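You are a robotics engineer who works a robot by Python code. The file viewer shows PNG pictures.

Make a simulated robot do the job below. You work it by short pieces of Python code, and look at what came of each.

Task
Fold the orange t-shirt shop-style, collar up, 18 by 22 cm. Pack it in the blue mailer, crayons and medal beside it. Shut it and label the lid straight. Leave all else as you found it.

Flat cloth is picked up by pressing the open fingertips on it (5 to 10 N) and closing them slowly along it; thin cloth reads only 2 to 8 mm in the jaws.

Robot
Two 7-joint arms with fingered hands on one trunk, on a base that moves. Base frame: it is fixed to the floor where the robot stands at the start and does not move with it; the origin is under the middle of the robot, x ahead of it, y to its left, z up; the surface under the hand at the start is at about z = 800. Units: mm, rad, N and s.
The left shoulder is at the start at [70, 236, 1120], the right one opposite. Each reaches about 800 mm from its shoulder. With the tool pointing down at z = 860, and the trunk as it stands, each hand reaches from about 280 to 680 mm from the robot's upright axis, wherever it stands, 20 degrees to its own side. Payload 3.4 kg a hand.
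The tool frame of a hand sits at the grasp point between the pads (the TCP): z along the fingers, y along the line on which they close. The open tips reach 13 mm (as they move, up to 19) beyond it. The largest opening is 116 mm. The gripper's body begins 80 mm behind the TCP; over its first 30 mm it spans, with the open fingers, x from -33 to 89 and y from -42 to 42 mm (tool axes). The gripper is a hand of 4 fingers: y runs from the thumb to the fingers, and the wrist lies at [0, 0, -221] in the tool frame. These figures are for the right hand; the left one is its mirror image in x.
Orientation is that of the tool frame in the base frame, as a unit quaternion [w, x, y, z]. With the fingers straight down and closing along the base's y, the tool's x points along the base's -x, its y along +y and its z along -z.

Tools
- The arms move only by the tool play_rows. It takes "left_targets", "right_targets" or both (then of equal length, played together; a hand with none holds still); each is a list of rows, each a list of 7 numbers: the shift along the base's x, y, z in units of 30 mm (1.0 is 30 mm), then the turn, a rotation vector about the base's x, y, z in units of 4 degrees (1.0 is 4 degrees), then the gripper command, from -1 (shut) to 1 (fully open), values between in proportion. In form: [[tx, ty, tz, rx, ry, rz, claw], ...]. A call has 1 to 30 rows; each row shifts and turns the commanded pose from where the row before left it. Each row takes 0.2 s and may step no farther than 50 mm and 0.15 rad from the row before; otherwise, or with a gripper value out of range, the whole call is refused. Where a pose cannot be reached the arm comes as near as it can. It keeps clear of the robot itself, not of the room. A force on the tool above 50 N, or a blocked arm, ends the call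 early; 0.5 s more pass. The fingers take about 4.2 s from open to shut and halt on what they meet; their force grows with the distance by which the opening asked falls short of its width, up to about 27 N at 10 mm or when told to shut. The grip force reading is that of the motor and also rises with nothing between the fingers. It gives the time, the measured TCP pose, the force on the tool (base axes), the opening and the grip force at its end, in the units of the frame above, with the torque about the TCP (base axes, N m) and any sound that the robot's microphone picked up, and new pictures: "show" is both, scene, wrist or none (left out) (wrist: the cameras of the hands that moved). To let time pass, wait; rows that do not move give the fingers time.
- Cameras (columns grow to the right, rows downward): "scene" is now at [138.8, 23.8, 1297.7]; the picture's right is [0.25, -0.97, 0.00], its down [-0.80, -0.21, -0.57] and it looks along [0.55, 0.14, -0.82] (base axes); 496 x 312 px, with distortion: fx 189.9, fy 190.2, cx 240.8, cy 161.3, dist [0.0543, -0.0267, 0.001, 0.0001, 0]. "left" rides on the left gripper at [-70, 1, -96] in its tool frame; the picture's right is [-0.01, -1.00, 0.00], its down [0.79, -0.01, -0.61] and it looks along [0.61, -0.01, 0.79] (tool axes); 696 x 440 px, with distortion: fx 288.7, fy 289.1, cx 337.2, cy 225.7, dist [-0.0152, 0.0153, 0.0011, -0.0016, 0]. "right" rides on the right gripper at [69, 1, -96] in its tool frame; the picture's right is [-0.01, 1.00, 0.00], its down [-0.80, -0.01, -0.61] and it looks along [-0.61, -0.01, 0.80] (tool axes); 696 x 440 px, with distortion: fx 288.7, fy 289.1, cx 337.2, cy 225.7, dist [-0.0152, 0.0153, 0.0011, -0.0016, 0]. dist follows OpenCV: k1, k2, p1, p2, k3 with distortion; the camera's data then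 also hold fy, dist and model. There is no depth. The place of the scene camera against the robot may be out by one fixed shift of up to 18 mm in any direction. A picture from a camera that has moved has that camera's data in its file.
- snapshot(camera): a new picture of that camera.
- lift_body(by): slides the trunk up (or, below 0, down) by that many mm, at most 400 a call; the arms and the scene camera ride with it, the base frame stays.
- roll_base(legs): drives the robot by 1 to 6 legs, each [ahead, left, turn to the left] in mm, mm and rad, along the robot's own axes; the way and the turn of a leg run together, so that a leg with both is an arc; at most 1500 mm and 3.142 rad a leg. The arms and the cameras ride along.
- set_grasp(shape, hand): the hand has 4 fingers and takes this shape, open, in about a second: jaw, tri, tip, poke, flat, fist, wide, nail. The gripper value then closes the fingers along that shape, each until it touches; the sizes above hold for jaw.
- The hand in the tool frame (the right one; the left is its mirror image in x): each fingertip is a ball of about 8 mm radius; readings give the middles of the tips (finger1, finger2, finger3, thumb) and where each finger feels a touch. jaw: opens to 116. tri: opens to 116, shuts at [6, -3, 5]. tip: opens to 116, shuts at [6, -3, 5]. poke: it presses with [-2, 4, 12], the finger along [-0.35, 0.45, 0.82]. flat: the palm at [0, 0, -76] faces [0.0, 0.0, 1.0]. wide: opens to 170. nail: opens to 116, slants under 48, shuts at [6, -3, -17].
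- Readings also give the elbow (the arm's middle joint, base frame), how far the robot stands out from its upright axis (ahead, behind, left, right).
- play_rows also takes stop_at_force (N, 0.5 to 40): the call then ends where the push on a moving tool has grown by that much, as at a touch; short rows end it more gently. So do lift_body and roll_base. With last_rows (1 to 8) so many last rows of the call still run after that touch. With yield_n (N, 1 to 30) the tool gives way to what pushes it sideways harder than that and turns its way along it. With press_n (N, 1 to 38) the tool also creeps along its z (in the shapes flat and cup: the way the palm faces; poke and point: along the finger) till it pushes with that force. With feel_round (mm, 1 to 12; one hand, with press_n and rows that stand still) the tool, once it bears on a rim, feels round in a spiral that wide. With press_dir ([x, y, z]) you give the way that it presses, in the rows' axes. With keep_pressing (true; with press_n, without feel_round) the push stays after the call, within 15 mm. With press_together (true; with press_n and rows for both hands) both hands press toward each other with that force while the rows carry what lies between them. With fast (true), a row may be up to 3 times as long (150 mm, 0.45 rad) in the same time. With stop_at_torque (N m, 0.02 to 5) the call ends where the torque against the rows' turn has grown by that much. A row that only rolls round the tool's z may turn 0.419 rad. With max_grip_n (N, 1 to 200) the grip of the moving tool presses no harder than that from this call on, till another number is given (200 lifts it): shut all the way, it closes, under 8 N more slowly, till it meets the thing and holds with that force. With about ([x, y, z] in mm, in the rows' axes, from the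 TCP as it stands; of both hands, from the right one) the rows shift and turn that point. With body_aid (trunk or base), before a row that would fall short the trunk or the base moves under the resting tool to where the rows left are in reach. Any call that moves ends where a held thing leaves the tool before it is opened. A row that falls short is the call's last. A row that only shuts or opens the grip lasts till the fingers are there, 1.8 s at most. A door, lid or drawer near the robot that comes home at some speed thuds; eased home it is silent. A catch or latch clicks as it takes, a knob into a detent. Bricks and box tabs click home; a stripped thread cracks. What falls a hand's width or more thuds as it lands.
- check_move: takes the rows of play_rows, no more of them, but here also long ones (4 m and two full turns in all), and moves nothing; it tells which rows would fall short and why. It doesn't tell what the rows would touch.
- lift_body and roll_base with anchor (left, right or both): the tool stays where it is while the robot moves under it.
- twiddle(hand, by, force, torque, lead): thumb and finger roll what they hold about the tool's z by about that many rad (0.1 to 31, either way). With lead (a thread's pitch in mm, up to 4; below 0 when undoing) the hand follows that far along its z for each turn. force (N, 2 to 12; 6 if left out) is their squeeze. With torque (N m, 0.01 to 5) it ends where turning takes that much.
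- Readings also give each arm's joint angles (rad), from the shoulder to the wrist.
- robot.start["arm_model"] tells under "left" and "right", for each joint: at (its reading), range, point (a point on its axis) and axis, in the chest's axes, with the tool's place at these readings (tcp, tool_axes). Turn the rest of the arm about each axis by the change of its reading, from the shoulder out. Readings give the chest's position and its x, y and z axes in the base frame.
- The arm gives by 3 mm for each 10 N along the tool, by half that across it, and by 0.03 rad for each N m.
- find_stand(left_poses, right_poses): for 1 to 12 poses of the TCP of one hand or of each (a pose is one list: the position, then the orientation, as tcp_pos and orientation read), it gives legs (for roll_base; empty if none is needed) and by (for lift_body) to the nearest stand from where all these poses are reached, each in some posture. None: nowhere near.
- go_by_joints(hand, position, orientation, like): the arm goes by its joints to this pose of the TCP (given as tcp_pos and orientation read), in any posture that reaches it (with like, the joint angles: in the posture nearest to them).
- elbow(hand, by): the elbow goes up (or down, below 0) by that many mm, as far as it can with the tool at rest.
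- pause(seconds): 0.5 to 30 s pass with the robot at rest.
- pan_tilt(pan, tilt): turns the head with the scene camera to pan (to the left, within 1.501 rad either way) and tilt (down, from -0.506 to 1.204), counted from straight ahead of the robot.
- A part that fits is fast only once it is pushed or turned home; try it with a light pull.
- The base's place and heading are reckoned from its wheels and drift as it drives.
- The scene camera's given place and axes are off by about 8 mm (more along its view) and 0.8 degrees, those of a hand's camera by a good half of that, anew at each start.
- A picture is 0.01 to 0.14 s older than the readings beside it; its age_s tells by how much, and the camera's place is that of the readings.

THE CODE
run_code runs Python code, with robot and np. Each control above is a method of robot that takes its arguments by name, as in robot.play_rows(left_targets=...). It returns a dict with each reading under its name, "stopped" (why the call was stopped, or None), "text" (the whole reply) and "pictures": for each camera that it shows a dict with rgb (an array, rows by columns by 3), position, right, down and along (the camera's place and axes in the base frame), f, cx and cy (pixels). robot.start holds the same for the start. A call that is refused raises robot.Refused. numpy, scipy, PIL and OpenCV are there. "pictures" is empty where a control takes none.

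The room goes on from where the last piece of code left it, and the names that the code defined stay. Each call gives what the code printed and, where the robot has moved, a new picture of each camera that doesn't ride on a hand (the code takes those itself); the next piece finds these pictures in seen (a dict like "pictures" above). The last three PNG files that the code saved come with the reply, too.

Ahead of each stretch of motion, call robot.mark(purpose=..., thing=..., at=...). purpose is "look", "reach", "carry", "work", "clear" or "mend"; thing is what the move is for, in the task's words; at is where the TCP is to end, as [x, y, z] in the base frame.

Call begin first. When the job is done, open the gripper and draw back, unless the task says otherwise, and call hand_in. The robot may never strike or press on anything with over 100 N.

Request:
begin()

```text
The code runs in /workdir/runs/start0.
clock: 0.0
left_tcp_pos: [405.2, 365.0, 956.1]
left_orientation: [-0.002, -0.001, 1.0, 0.001]
left_force: [0.0, 0.0, 0.0]
left_wrist_torque: [0.0, 0.0, 0.0]
left_finger_gap: 115.9
left_grip_force: 0.0
left_shape: jaw
left_fingertips: [[-18.9, 66.1, 4.8], [19.1, 65.8, 4.9], [17.9, -66.5, 4.4], [-19.1, -66.4, 5.4]]
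left_joint angles: [1.733, 1.429, -1.557, 1.998, 1.663, -1.721, 2.149]
left_elbow: [136.0, 503.0, 1132.0]
right_tcp_pos: [472.7, -40.6, 955.3]
right_orientation: [0.002, -0.003, 1.0, -0.001]
right_force: [0.0, 0.0, 0.0]
right_wrist_torque: [0.0, 0.0, 0.0]
right_finger_gap: 115.9
right_grip_force: 0.1
right_shape: jaw
right_fingertips: [[18.9, 66.3, 4.6], [-18.4, 65.6, 4.6], [-19.1, -66.4, 5.0], [18.5, -66.2, 5.2]]
right_joint angles: [1.613, 0.382, -1.447, 1.58, 1.606, -1.709, -0.374]
right_elbow: [334.0, -312.0, 1135.0]
trunk travel left (down, up): [-627.0, 313.0]
robot x, y, heading: [-1.6, -0.7, -0.0]
stands out: [520.0, 260.0, 570.0, 370.0]
chest position: [2.9, 1.3, 1120.4]
chest axes: [[1.0, 0.0, -0.0026], [0.0, 1.0, -0.0012], [0.0026, 0.0012, 1.0]]
head pan, tilt: [0.255, 0.962]
at 0 s; pictures: scene
```

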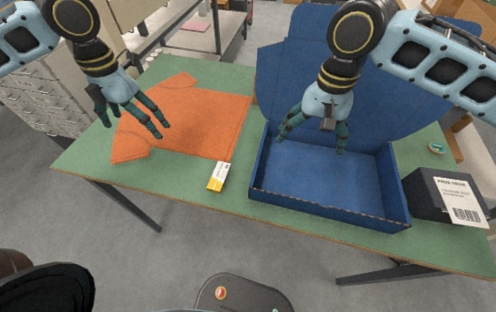

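```python
import cv2, json
from PIL import Image
print(robot.start.keys())
print(robot.start['text'] if 'text' in robot.start else '')
P={}
for c in ['scene','left','right']:
    r=robot.snapshot(camera=c)
    p=r['pictures'][c]
    P[c]=p
    print(c,{k:v for k,v in p.items() if k!='rgb'})
def save(p,name,s=2,crop=None):
    im=p['rgb'] if isinstance(p,dict) else p
    if crop: im=im[crop[1]:crop[3],crop[0]:crop[2]]
    im=cv2.resize(np.ascontiguousarray(im),None,fx=s,fy=s,interpolation=cv2.INTER_CUBIC)
    Image.fromarray(im).save(name)
save(P['scene'],'scene.png',3);save(P['left'],'left.png',2);save(P['right'],'right.png',2)
print(robot.start['arm_model'])
```

```text
dict_keys(['stopped', 'text', 'clock', 'left_tcp_pos', 'left_orientation', 'left_force', 'left_wrist_torque', 'left_finger_gap', 'left_grip_force', 'left_shape', 'left_fingertips', 'left_joint angles', 'left_elbow', 'right_tcp_pos', 'right_orientation', 'right_force', 'right_wrist_torque', 'right_finger_gap', 'right_grip_force', 'right_shape', 'right_fingertips', 'right_joint angles', 'right_elbow', 'trunk travel left (down, up)', 'robot x, y, heading', 'stands out', 'chest position', 'chest axes', 'head pan, tilt', 'pictures', 'arm_model'])
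clock: 0.0
left_tcp_pos: [405.2, 365.0, 956.1]
left_orientation: [-0.002, -0.001, 1.0, 0.001]
left_force: [0.0, 0.0, 0.0]
left_wrist_torque: [0.0, 0.0, 0.0]
left_finger_gap: 115.9
left_grip_force: 0.0
left_shape: jaw
left_fingertips: [[-18.9, 66.1, 4.8], [19.1, 65.8, 4.9], [17.9, -66.5, 4.4], [-19.1, -66.4, 5.4]]
left_joint angles: [1.733, 1.429, -1.557, 1.998, 1.663, -1.721, 2.149]
left_elbow: [136.0, 503.0, 1132.0]
right_tcp_pos: [472.7, -40.6, 955.3]
right_orientation: [0.002, -0.003, 1.0, -0.001]
right_force: [0.0, 0.0, 0.0]
right_wrist_torque: [0.0, 0.0, 0.0]
right_finger_gap: 115.9
right_grip_force: 0.1
right_shape: jaw
right_fingertips: [[18.9, 66.3, 4.6], [-18.4, 65.6, 4.6], [-19.1, -66.4, 5.0], [18.5, -66.2, 5.2]]
right_joint angles: [1.613, 0.382, -1.447, 1.58, 1.606, -1.709, -0.374]
right_elbow: [334.0, -312.0, 1135.0]
trunk travel left (down, up): [-627.0, 313.0]
robot x, y, heading: [-1.6, -0.7, -0.0]
stands out: [520.0, 260.0, 570.0, 370.0]
chest position: [2.9, 1.3, 1120.4]
chest axes: [[1.0, 0.0, -0.0026], [0.0, 1.0, -0.0012], [0.0026, 0.0012, 1.0]]
head pan, tilt: [0.255, 0.962]
scene {'position': array([ 138.8,   23.8, 1297.7]), 'right': array([ 2.523e-01, -9.677e-01,  5.000e-04]), 'down': array([-0.7951, -0.2076, -0.5698]), 'along': array([ 0.5515,  0.1434, -0.8218]), 'f': 189.9, 'cx': 240.8, 'cy': 161.3, 'fy': 190.2, 'dist': array([ 0.0543, -0.0267,  0.001 ,  0.0001,  0.    ]), 'model': 'radial', 'age_s': 0.039}
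left {'position': array([ 474.4,  366. , 1051.2]), 'right': array([ 0.0104, -0.9999, -0.0017]), 'down': array([-0.7923, -0.0093,  0.6099]), 'along': array([-0.6099, -0.005 , -0.7924]), 'f': 288.7, 'cx': 337.2, 'cy': 225.7, 'fy': 289.1, 'dist': array([-0.0152,  0.0153,  0.0011, -0.0016,  0.    ]), 'model': 'radial', 'age_s': 0.033}
right {'position': array([ 402. ,  -39.7, 1051.6]), 'right': array([ 0.0038,  1.    , -0.002 ]), 'down': array([ 0.7931, -0.0019,  0.609 ]), 'along': array([ 0.609 , -0.0039, -0.7931]), 'f': 288.7, 'cx': 337.2, 'cy': 225.7, 'fy': 289.1, 'dist': array([-0.0152,  0.0153,  0.0011, -0.0016,  0.    ]), 'model': 'radial', 'age_s': 0.053}
{'left': {'at': [1.73241, 1.42873, -1.55718, 1.99823, 1.66278, -1.72177, 2.1485], 'range': [[-1.15192, 2.96706], [-0.40143, 2.56563], [-2.56563, 2.56563], [0.03491, 2.51327], [-2.86234, 2.86234], [-2.00713, 2.00713], [-3.00197, 3.00197]], 'point': [[67.1, 167.9, 0.5], [67.1, 234.8, 0.5], [78.5, 316.0, 2.5], [133.2, 501.4, 12.2], [228.9, 473.2, 29.4], [399.9, 361.8, 60.2], [400.0, 362.1, 5.2]], 'axis': [[0.0, -1.0, -0.0012], [-0.1635, -0.0012, 0.9865], [-0.1397, -0.9899, -0.0243], [0.1767, -0.0008, -0.9843], [-0.8287, 0.5395, -0.1492], [-0.5451, -0.8384, -0.0039], [-0.0012, -0.0038, 1.0]], 'slides': [False, False, False, False, False, False, False], 'tcp': [400.2, 362.7, -161.2], 'tool_axes': [[-1.0, -0.0013, -0.0012], [-0.0013, 1.0, 0.0038], [0.0012, 0.0038, -1.0]]}, 'right': {'at': [1.61234, 0.38153, -1.44758, 1.57882, 1.60518, -1.70798, -0.37402], 'range': [[-1.15192, 2.96706], [-0.40143, 2.56563], [-2.56563, 2.56563], [0.03491, 2.51327], [-2.86234, 2.86234], [-2.00713, 2.00713], [-3.00197, 3.00197]], 'point': [[67.1, -170.5, 0.1], [67.1, -237.4, 0.0], [143.1, -268.0, 3.3], [331.1, -312.8, 15.1], [392.3, -233.6, 29.9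], [465.8, -42.9, 58.8], [466.3, -42.9, 3.8]], 'axis': [[0.0, -1.0, -0.0012], [0.0442, 0.0012, -0.999], [0.9272, -0.3723, 0.0406], [-0.0896, -0.1152, 0.9893], [0.3561, 0.9239, 0.1399], [0.9327, -0.3607, 0.0076], [0.0083, 0.0002, -1.0]], 'slides': [False, False, False, False, False, False, False], 'tcp': [467.7, -42.9, -162.7], 'tool_axes': [[-1.0, -0.005, -0.0083], [-0.005, 1.0, 0.0001], [0.0083, 0.0002, -1.0]]}}
at 0 s; pictures: scene.png, left.png, right.png
```

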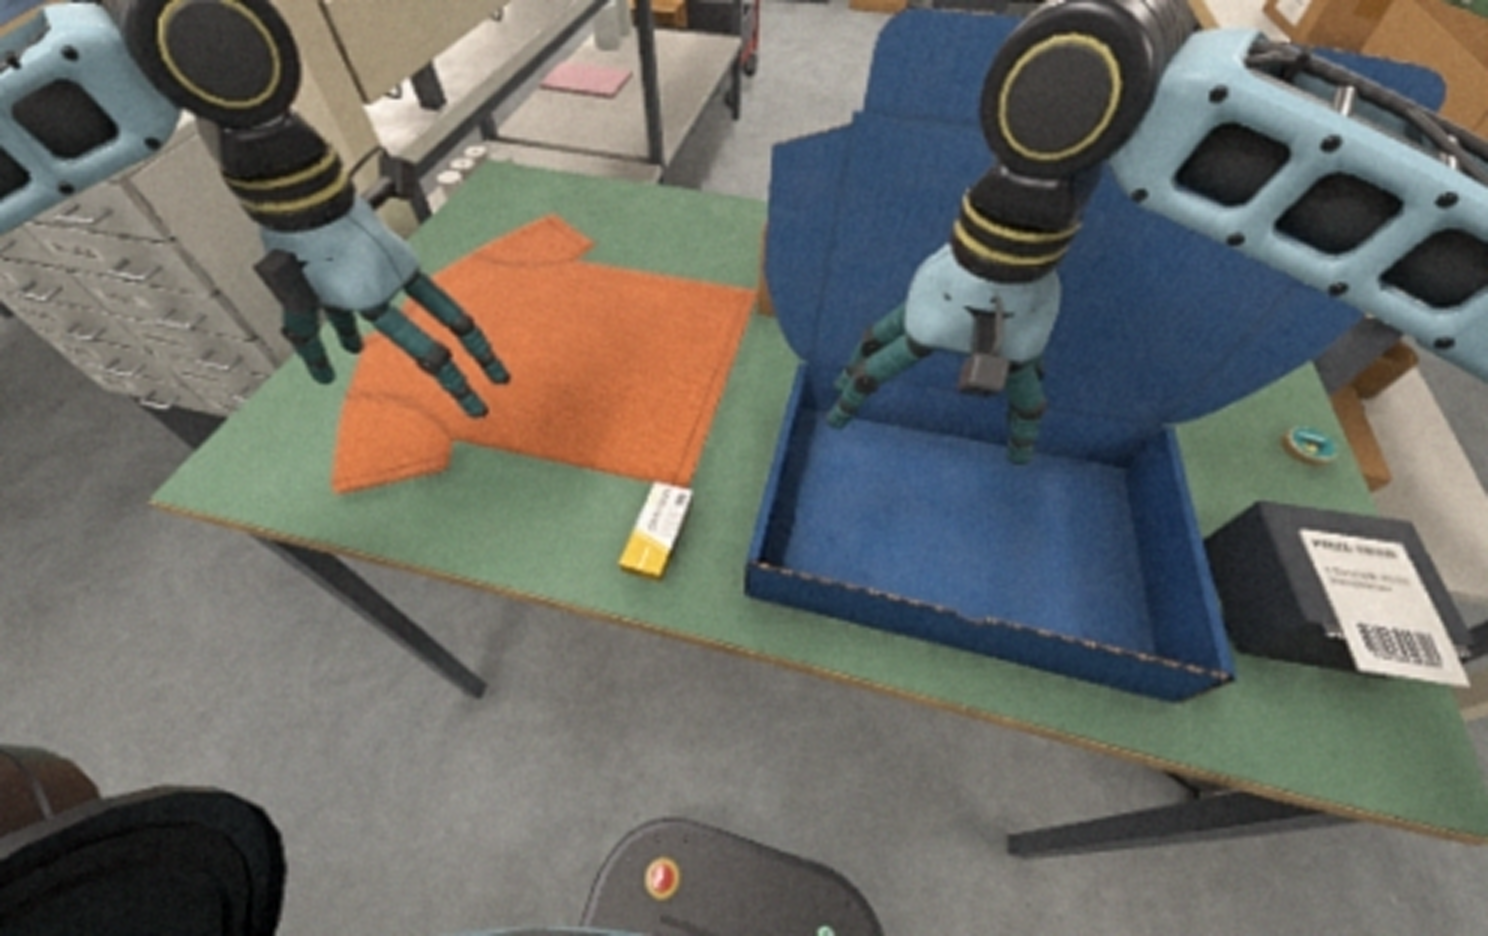

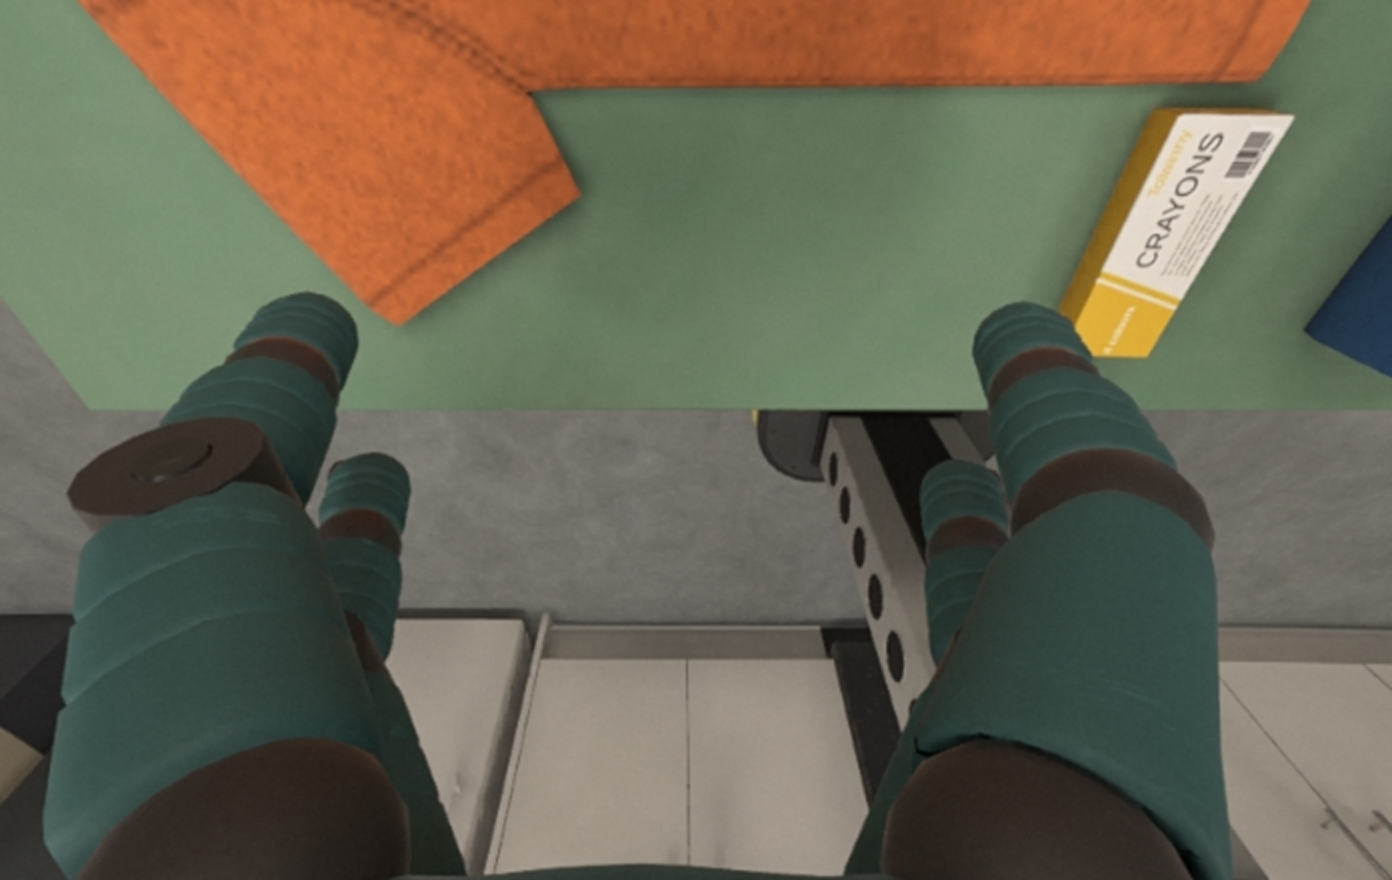

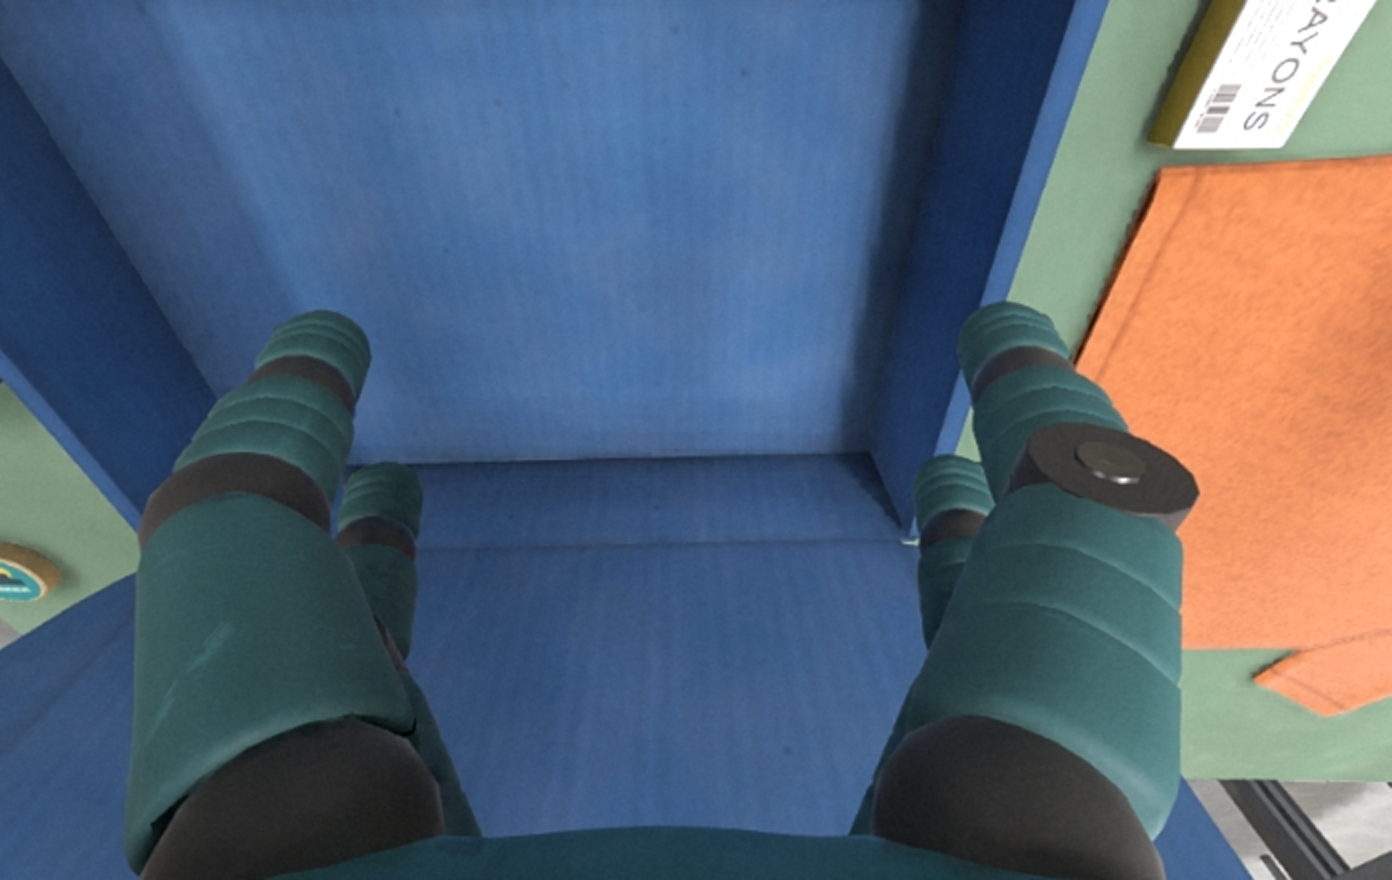

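```python
from scipy.spatial.transform import Rotation as Rot
def Kd(p):
    return np.array([[p['f'],0,p['cx']],[0,p['fy'],p['cy']],[0,0,1.]]),np.array(p['dist'],float)
def ray(p,u,v):
    K,d=Kd(p)
    n=cv2.undistortPointsIter(np.array([[[u,v]]],float),K,d,None,None,(3,100,1e-9))[0,0]
    r=n[0]*np.array(p['right'])+n[1]*np.array(p['down'])+np.array(p['along'])
    return np.array(p['position'],float),r/np.linalg.norm(r)
def bp(p,u,v,z=800,s=1,o=(0,0)):
    u=(u+.5)/s-.5+o[0];v=(v+.5)/s-.5+o[1]
    c,r=ray(p,u,v); t=(z-c[2])/r[2]; return np.round(c+t*r,1)
def proj(p,X):
    X=np.asarray(X,float); D=X-np.array(p['position'])
    zc=D@np.array(p['along']); x=D@np.array(p['right'])/zc; y=D@np.array(p['down'])/zc
    k1,k2,p1,p2,k3=p['dist']; r2=x*x+y*y; f=1+k1*r2+k2*r2*r2
    xd=x*f+2*p1*x*y+p2*(r2+2*x*x); yd=y*f+p1*(r2+2*y*y)+2*p2*x*y
    u=p['f']*xd+p['cx']; v=p['fy']*yd+p['cy']
    bad=(zc<=0)|(r2>3.2)
    u=np.where(bad,-1e4,u);v=np.where(bad,-1e4,v)
    return np.stack([u,v],-1)
def tri(obs):
    A=np.zeros((3,3));b=np.zeros(3);L=[]
    for p,u,v,*s in obs:
        s=s[0] if s else 1
        c,r=ray(p,(u+.5)/s-.5,(v+.5)/s-.5);M=np.eye(3)-np.outer(r,r);A+=M;b+=M@c;L.append((c,M))
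    X=np.linalg.solve(A,b); return np.round(X,1),[round(float(np.linalg.norm(M@(X-c))),1) for c,M in L]
def ortho(p,name,x0,x1,y0,y1,z=800,s=2,grid=50):
    xs=np.arange(x1,x0,-1/s);ys=np.arange(y1,y0,-1/s)
    X,Y=np.meshgrid(xs,ys,indexing='ij')
    uv=proj(p,np.stack([X,Y,np.full_like(X,z)],-1)).astype(np.float32)
    im=cv2.remap(np.ascontiguousarray(p['rgb']),uv[...,0],uv[...,1],cv2.INTER_CUBIC)
    raw=im.copy()
    if grid:
        ov=im.copy()
        for x in range(int(np.ceil(x0/grid))*grid,int(x1),grid):
            r=int(round((x1-x)*s));cv2.line(ov,(0,r),(im.shape[1],r),(255,255,255),1)
        for y in range(int(np.ceil(y0/grid))*grid,int(y1),grid):
            c=int(round((y1-y)*s));cv2.line(ov,(c,0),(c,im.shape[0]),(255,255,255),1)
        im=cv2.addWeighted(ov,.35,im,.65,0)
        for x in range(int(np.ceil(x0/grid))*grid,int(x1),grid):
            r=int(round((x1-x)*s));cv2.putText(im,str(x),(2,r-2),0,.45,(255,255,0),1)
        for y in range(int(np.ceil(y0/grid))*grid,int(y1),grid):
            c=int(round((y1-y)*s));cv2.putText(im,str(y),(c+2,12),0,.45,(255,255,0),1)
    if name: Image.fromarray(im).save(name)
    return raw
P0=dict(P)
ortho(P['scene'],'o1.png',150,850,-550,700,s=1.2)
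ortho(P['left'],'o2.png',150,550,50,650,s=2)
ortho(P['right'],'o3.png',300,850,-400,550,s=1.5)
# triangulate common points
print(tri([(P['left'],1262,78,2),(P['right'],1160,168,2),(P['scene'],690,484,3)]))
print(tri([(P['left'],1262,78,2),(P['right'],1160,168,2)]))
print(tri([(P['left'],1293,115,2),(P['right'],1173,148,2)]))
print(tri([(P['left'],1180,113,2),(P['right'],1283,147,2)]))
```

```text
(array([456.3, 149. , 803.2]), [4.2, 4.9, 7.5])
(array([454.1, 152.9, 800.8]), [1.7, 1.7])
(array([444.5, 145. , 812.8]), [1.2, 1.2])
(array([445.2, 184.6, 812.6]), [1.4, 1.4])
at 0 s; pictures: o1.png, o2.png, o3.png
```

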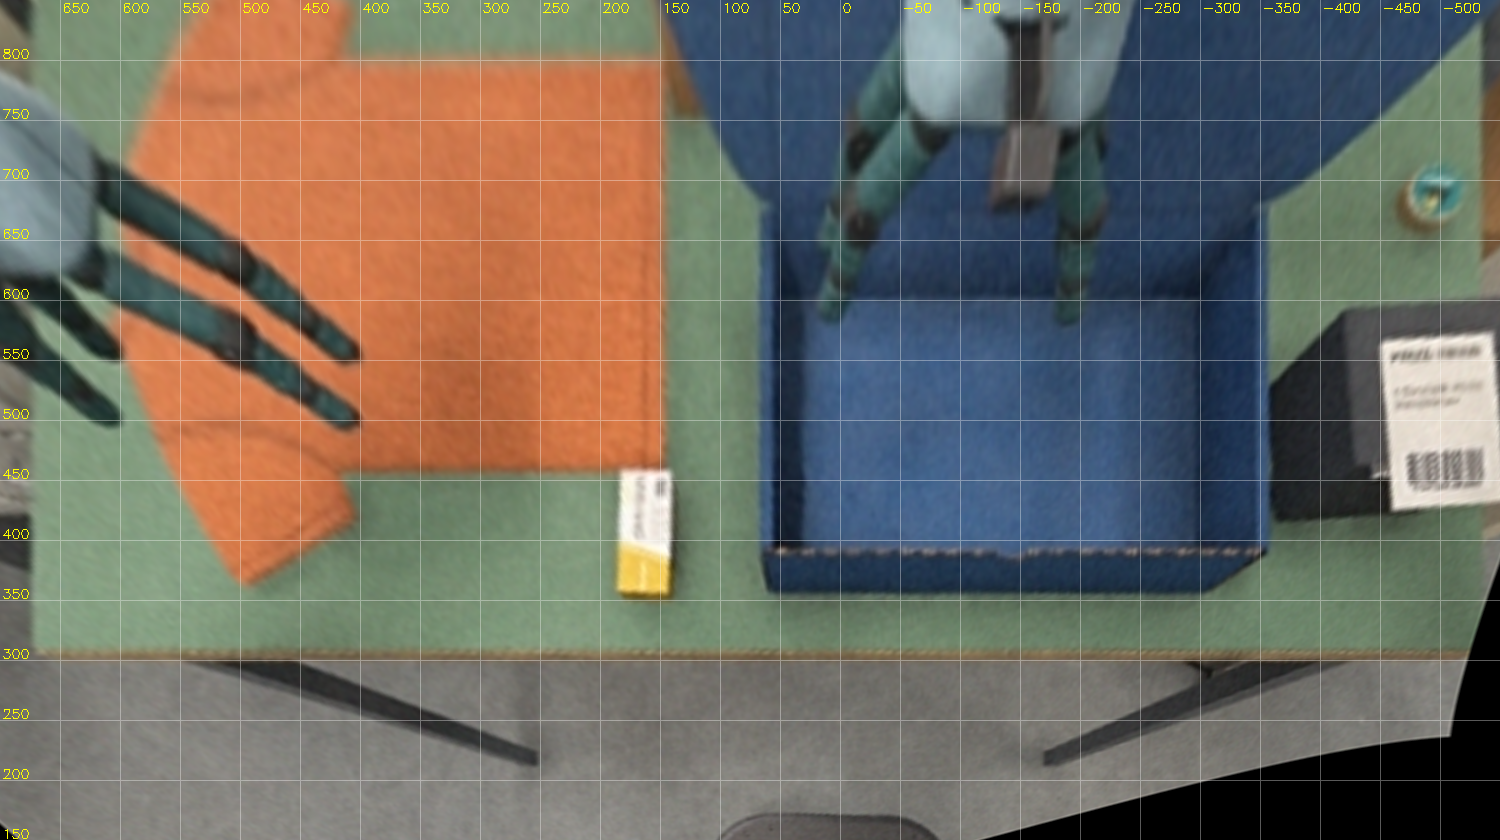

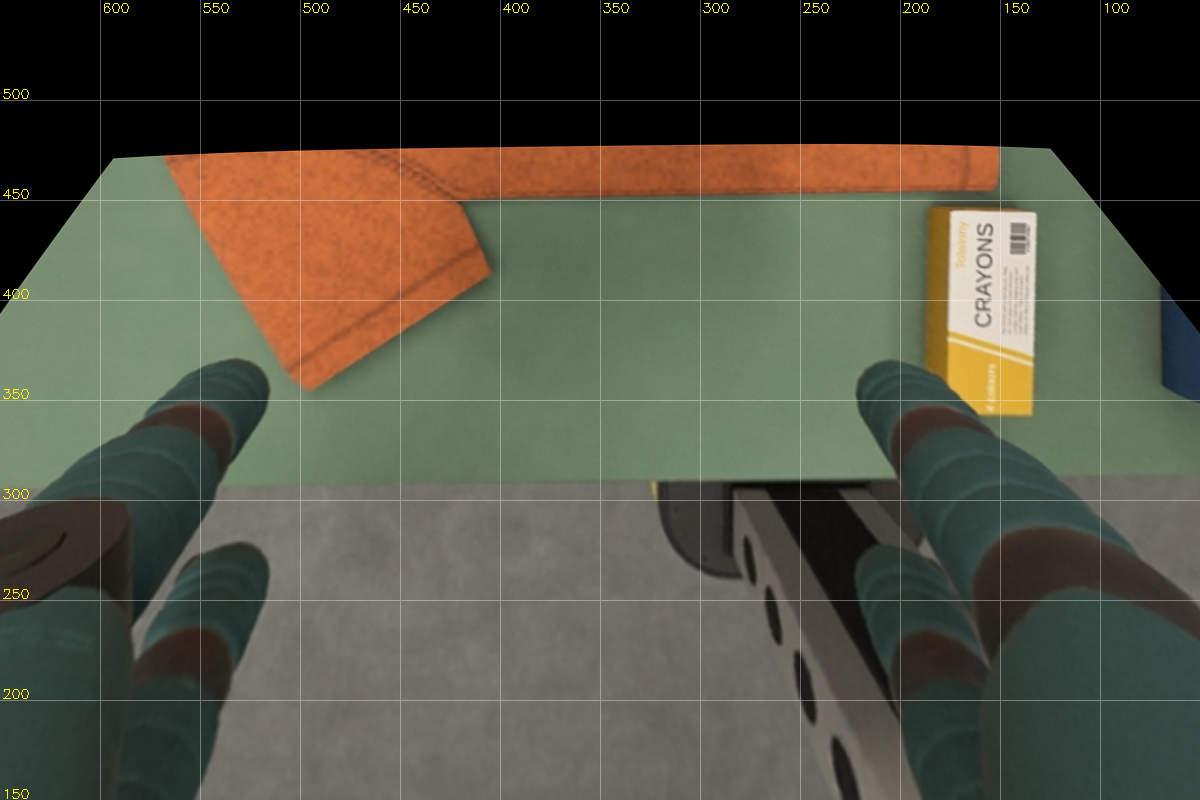

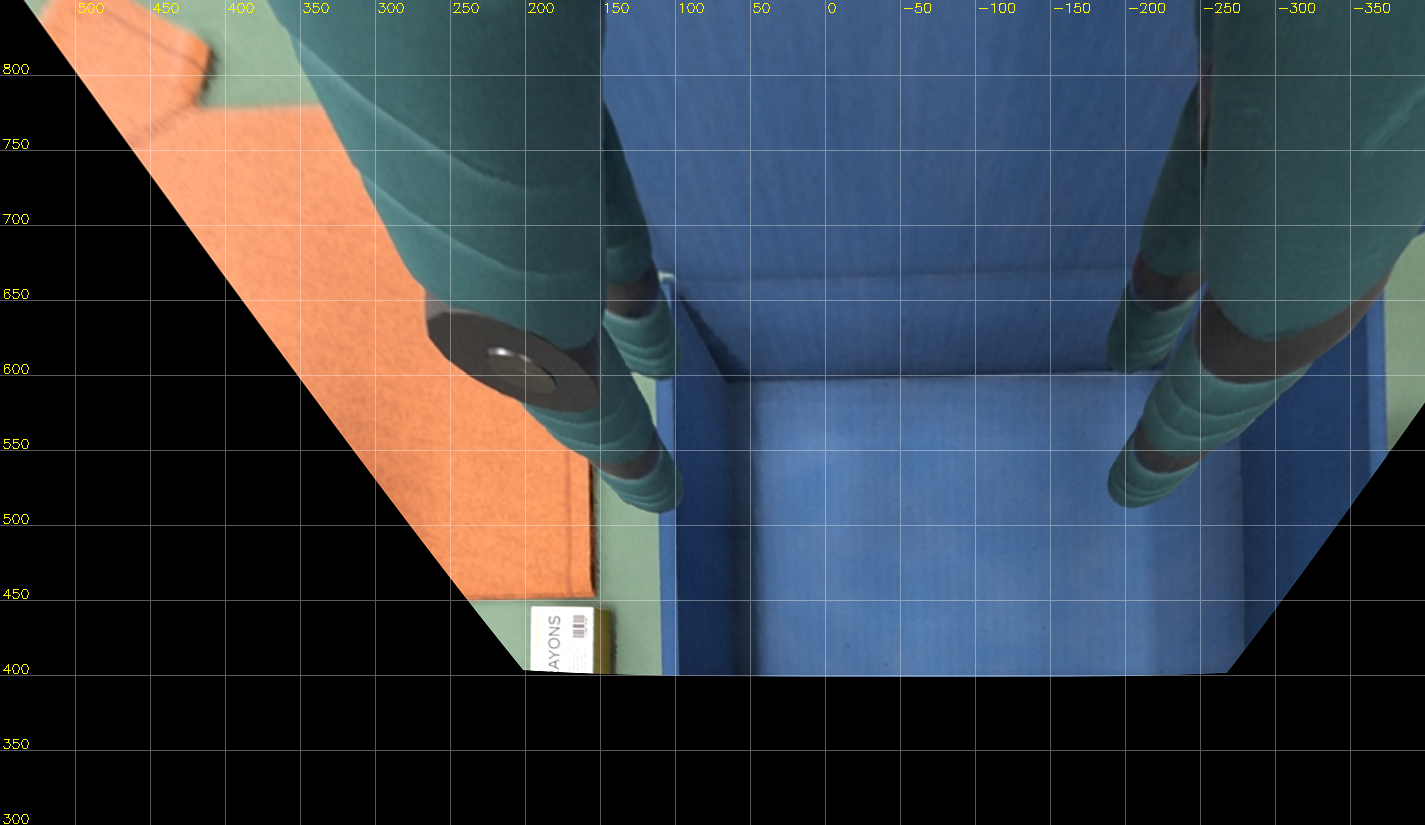

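```python
def snap(c,n=6):
    ps=[robot.snapshot(camera=c)['pictures'][c] for i in range(n)]
    p=dict(ps[-1]); p['rgb']=np.clip(np.mean([q['rgb'].astype(float) for q in ps],0)+.5,0,255).astype(np.uint8)
    return p
S=snap('scene',8)
print(np.abs(S['rgb'].astype(int)-P0['scene']['rgb']).mean())
for n,(u,v) in dict(legL=(480,690),legR=(1012,845)).items(): print(n,bp(S,u,v,0,3))
for z in (150,250,350): print('base front',z,bp(S,670,818,z,3),bp(S,850,880,z,3))
for n,(u,v) in dict(tl=(152,502),tfl=(485,160)).items(): print(n,bp(S,u,v,800,3))
save(S,'a.png',6,(240,0,496,160))
save(S,'b.png',7,(340,110,496,250))
ortho(S,'o1.png',300,1100,50,750,s=1.3)
```

```text
1.8274852667493797
legL [346.5 629.    0. ]
legR [ 345.9 -488.4    0. ]
base front 150 [210.6 137.2 150. ] [ 203.5 -173.4  150. ]
base front 250 [204.3 127.3 250. ] [ 197.9 -156.3  250. ]
base front 350 [198.1 117.4 350. ] [ 192.2 -139.1  350. ]
tl [306.6 666.3 800. ]
tfl [1021.6  673.6  800. ]
at 0 s; pictures: a.png, b.png, o1.png
```

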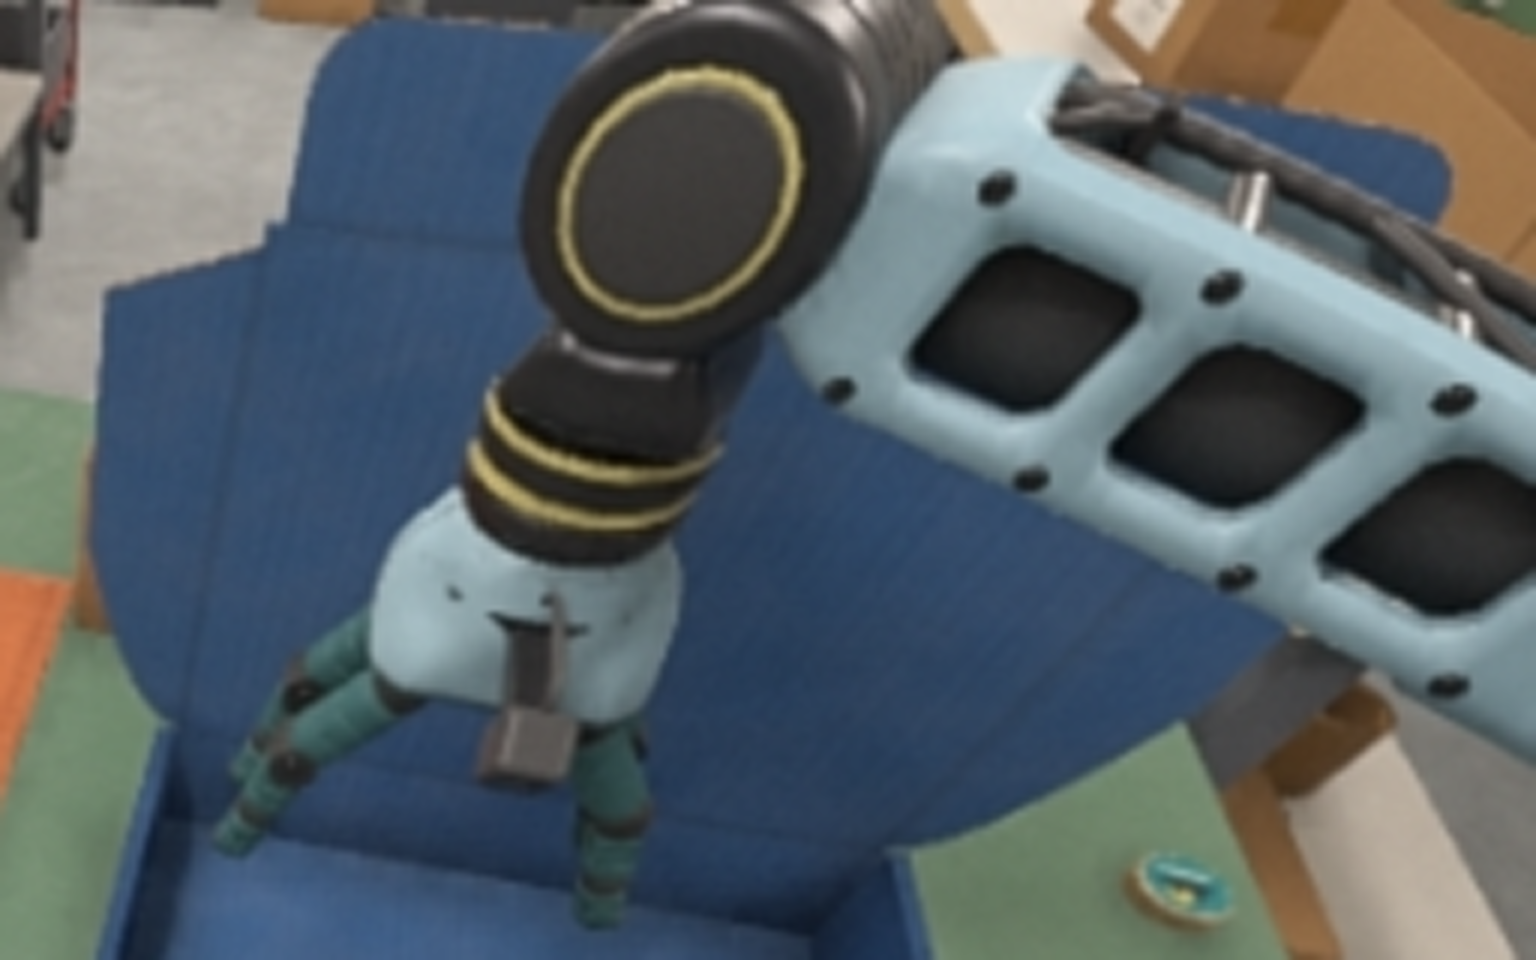

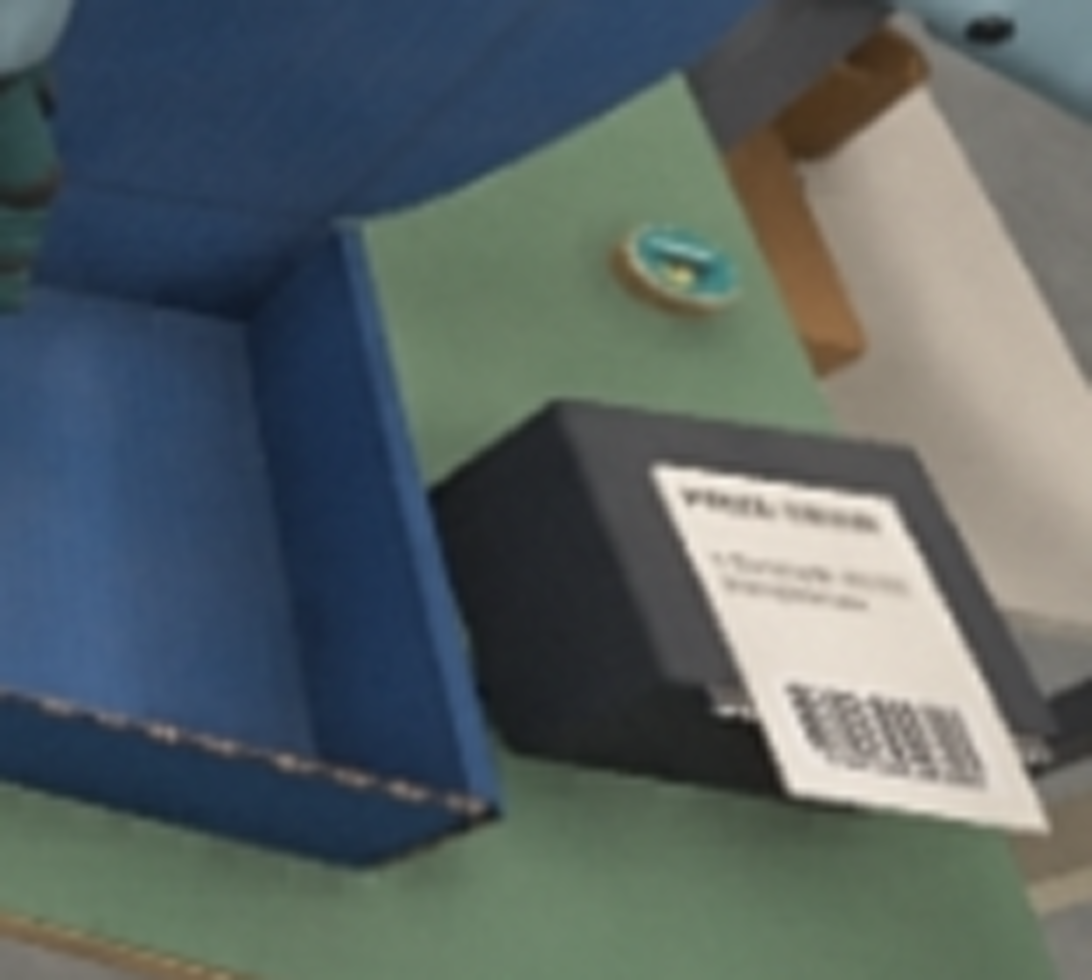

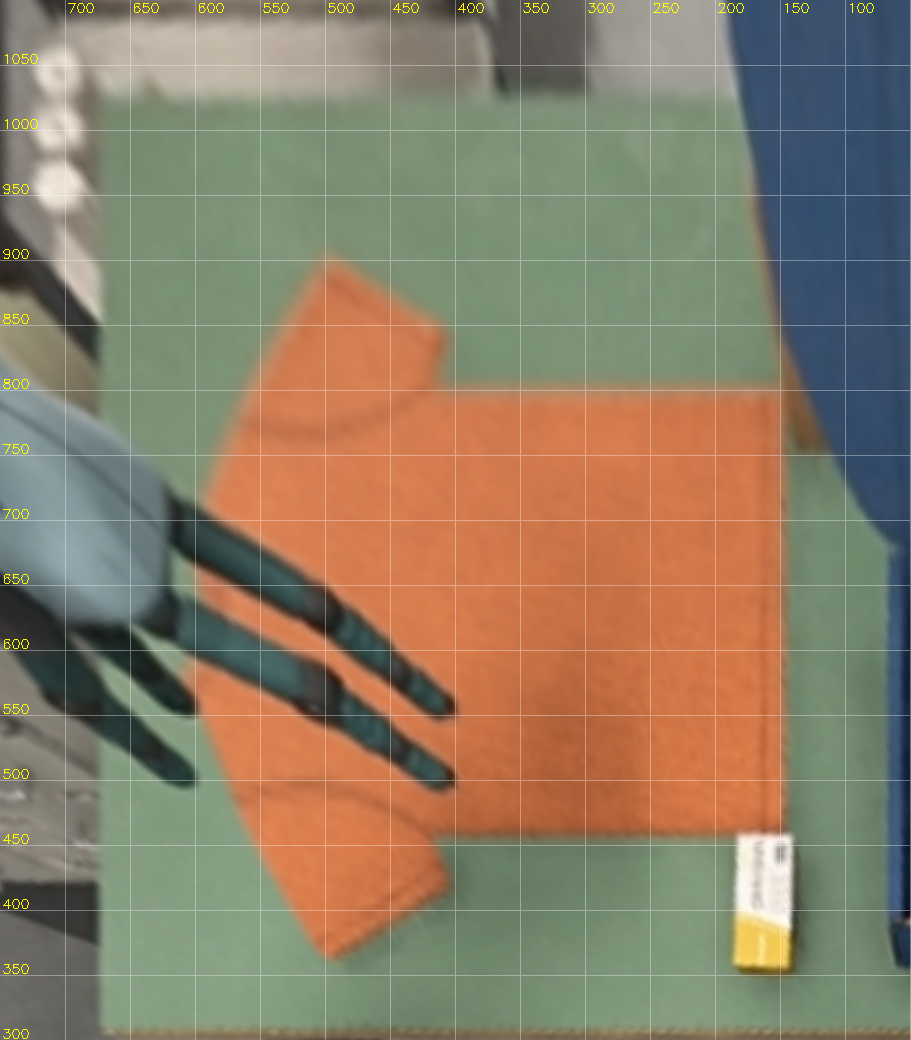

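```python
for uv in [(195,450),(130,398),(0,300),(0,320),(420,235),(385,195)]: print(uv,bp(S,*uv,0,3))
L0=P0['left']
for z in (200,250,300): print(z,[bp(L0,*uv,z,2) for uv in [(757,420),(800,480),(830,420),(990,440)]])
AM=robot.start['arm_model']
def fk(hand,q,chest=None):
    m=AM[hand];T=np.eye(4);pts=[]
    for a,q0,p,ax in zip(q,m['at'],m['point'],m['axis']):
        p=np.array(p);pts.append(T[:3,:3]@p+T[:3,3])
        ax=np.array(ax)/np.linalg.norm(ax);R=Rot.from_rotvec(ax*(a-q0)).as_matrix()
        A=np.eye(4);A[:3,:3]=R;A[:3,3]=p-R@p;T=T@A
    pos=T[:3,:3]@np.array(m['tcp'])+T[:3,3];R=T[:3,:3]@np.array(m['tool_axes']).T
    c=np.array([2.9,1.3,1120.4]) if chest is None else np.array(chest)
    return pos+c,R,np.array(pts)+c
print(fk('left',AM['left']['at']))
print(fk('right',AM['right']['at']))
for h in AM:
    pts=np.array(AM[h]['point']);print(h,np.linalg.norm(pts[3]-pts[1]),np.linalg.norm(pts[5]-pts[3]))
print(robot.find_stand(left_poses=[[850,470,812,0,0,1,0],[385,470,812,0,0,1,0]],right_poses=[[775,200,812,0,0,1,0],[460,200,812,0,0,1,0]]))
```

```text
(195, 450) [ 750.7 1721.3    0. ]
(130, 398) [ 868.1 2058.4    0. ]
(0, 300) [1134.9 2905.1    0. ]
(0, 320) [1051.1 2802.3    0. ]
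(420, 235) [1853.  1686.4    0. ]
(385, 195) [2068.8 1975.1    0. ]
200 [array([-107.2,  214.8,  200. ]), array([-246.3,  117.9,  200. ]), array([-105.6,   84.1,  200. ]), array([-146. , -218.6,  200. ])]
250 [array([-73.1, 223.6, 250. ]), array([-204. ,  132.4,  250. ]), array([-71.5, 100.7, 250. ]), array([-109.5, -184.3,  250. ])]
300 [array([-38.9, 232.5, 300. ]), array([-161.7,  147. ,  300. ]), array([-37.4, 117.2, 300. ]), array([ -73.1, -150. ,  300. ])]
(array([403.1, 364. , 959.2]), array([[-1.    , -0.0013,  0.0012],
       [-0.0013,  1.    ,  0.0038],
       [-0.0012,  0.0038, -1.    ]]), array([[  70. ,  169.2, 1120.9],
       [  70. ,  236.1, 1120.9],
       [  81.4,  317.3, 1122.9],
       [ 136.1,  502.7, 1132.6],
       [ 231.8,  474.5, 1149.8],
       [ 402.8,  363.1, 1180.6],
       [ 402.9,  363.4, 1125.6]]))
(array([470.6, -41.6, 957.7]), array([[-1.0e+00, -5.0e-03,  8.3e-03],
       [-5.0e-03,  1.0e+00,  2.0e-04],
       [-8.3e-03,  1.0e-04, -1.0e+00]]), array([[  70. , -169.2, 1120.5],
       [  70. , -236.1, 1120.4],
       [ 146. , -266.7, 1123.7],
       [ 334. , -311.5, 1135.5],
       [ 395.2, -232.3, 1150.3],
       [ 468.7,  -41.6, 1179.2],
       [ 469.2,  -41.6, 1124.2]]))
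left 274.92118870687284 304.82954253155975
right 274.97121667549135 304.7946685885434
{'stopped': None, 'text': 'legs: None\nby: None', 'legs': None, 'by': None, 'pictures': {}}
at 0 s; pictures: scene
```

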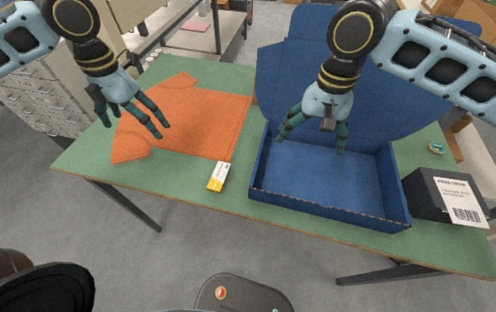

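```python
R=dict(robot.start)
def st(r,show=True):
    global R
    R=r
    if show:
        print('t',r['clock'],'stopped',r['stopped'],'base',r['robot x, y, heading'],'chest',r['chest position'])
        for h in ('left','right'):
            print(' ',h,r[h+'_tcp_pos'],r[h+'_orientation'],'F',r[h+'_force'],'gap',r[h+'_finger_gap'],'gf',r[h+'_grip_force'],'q',np.round(r[h+'_joint angles'],2).tolist(),'el',r[h+'_elbow'])
        known=('clock','left_','right_','trunk','robot x','stands','chest','head')
        for l in r['text'].split('\n'):
            if not l.startswith(known) or 'touch' in l: print('  >',l)
    return r
robot.mark(purpose='reach',thing='orange t-shirt',at=[455,715,956])
r=st(robot.roll_base(legs=[[50,350,0]]))
r=st(robot.pan_tilt(pan=-0.12,tilt=0.92),False)
S1=snap('scene',8);L1=snap('left',3);R1=snap('right',3)
save(S1,'a.png',3);ortho(S1,'o1.png',300,1000,50,750,s=1.4);save(R1,'b.png',2)
```

```text
t 2.9 stopped None base [48.2, 345.1, -0.001] chest [53.2, 347.0, 1120.4]
  left [454.9, 711.5, 955.8] [-0.003, -0.002, 1.0, 0.0] F [0.7, -0.1, 0.1] gap 115.9 gf 0.1 q [1.73, 1.43, -1.56, 2.0, 1.66, -1.72, 2.15] el [185.0, 848.0, 1132.0]
  right [523.0, 305.7, 955.6] [0.001, -0.003, 1.0, -0.002] F [0.0, -0.3, -0.1] gap 115.9 gf 0.1 q [1.61, 0.38, -1.45, 1.58, 1.61, -1.71, -0.37] el [385.0, 34.0, 1135.0]
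at 4 s; pictures: scene, a.png, o1.png, b.png
```

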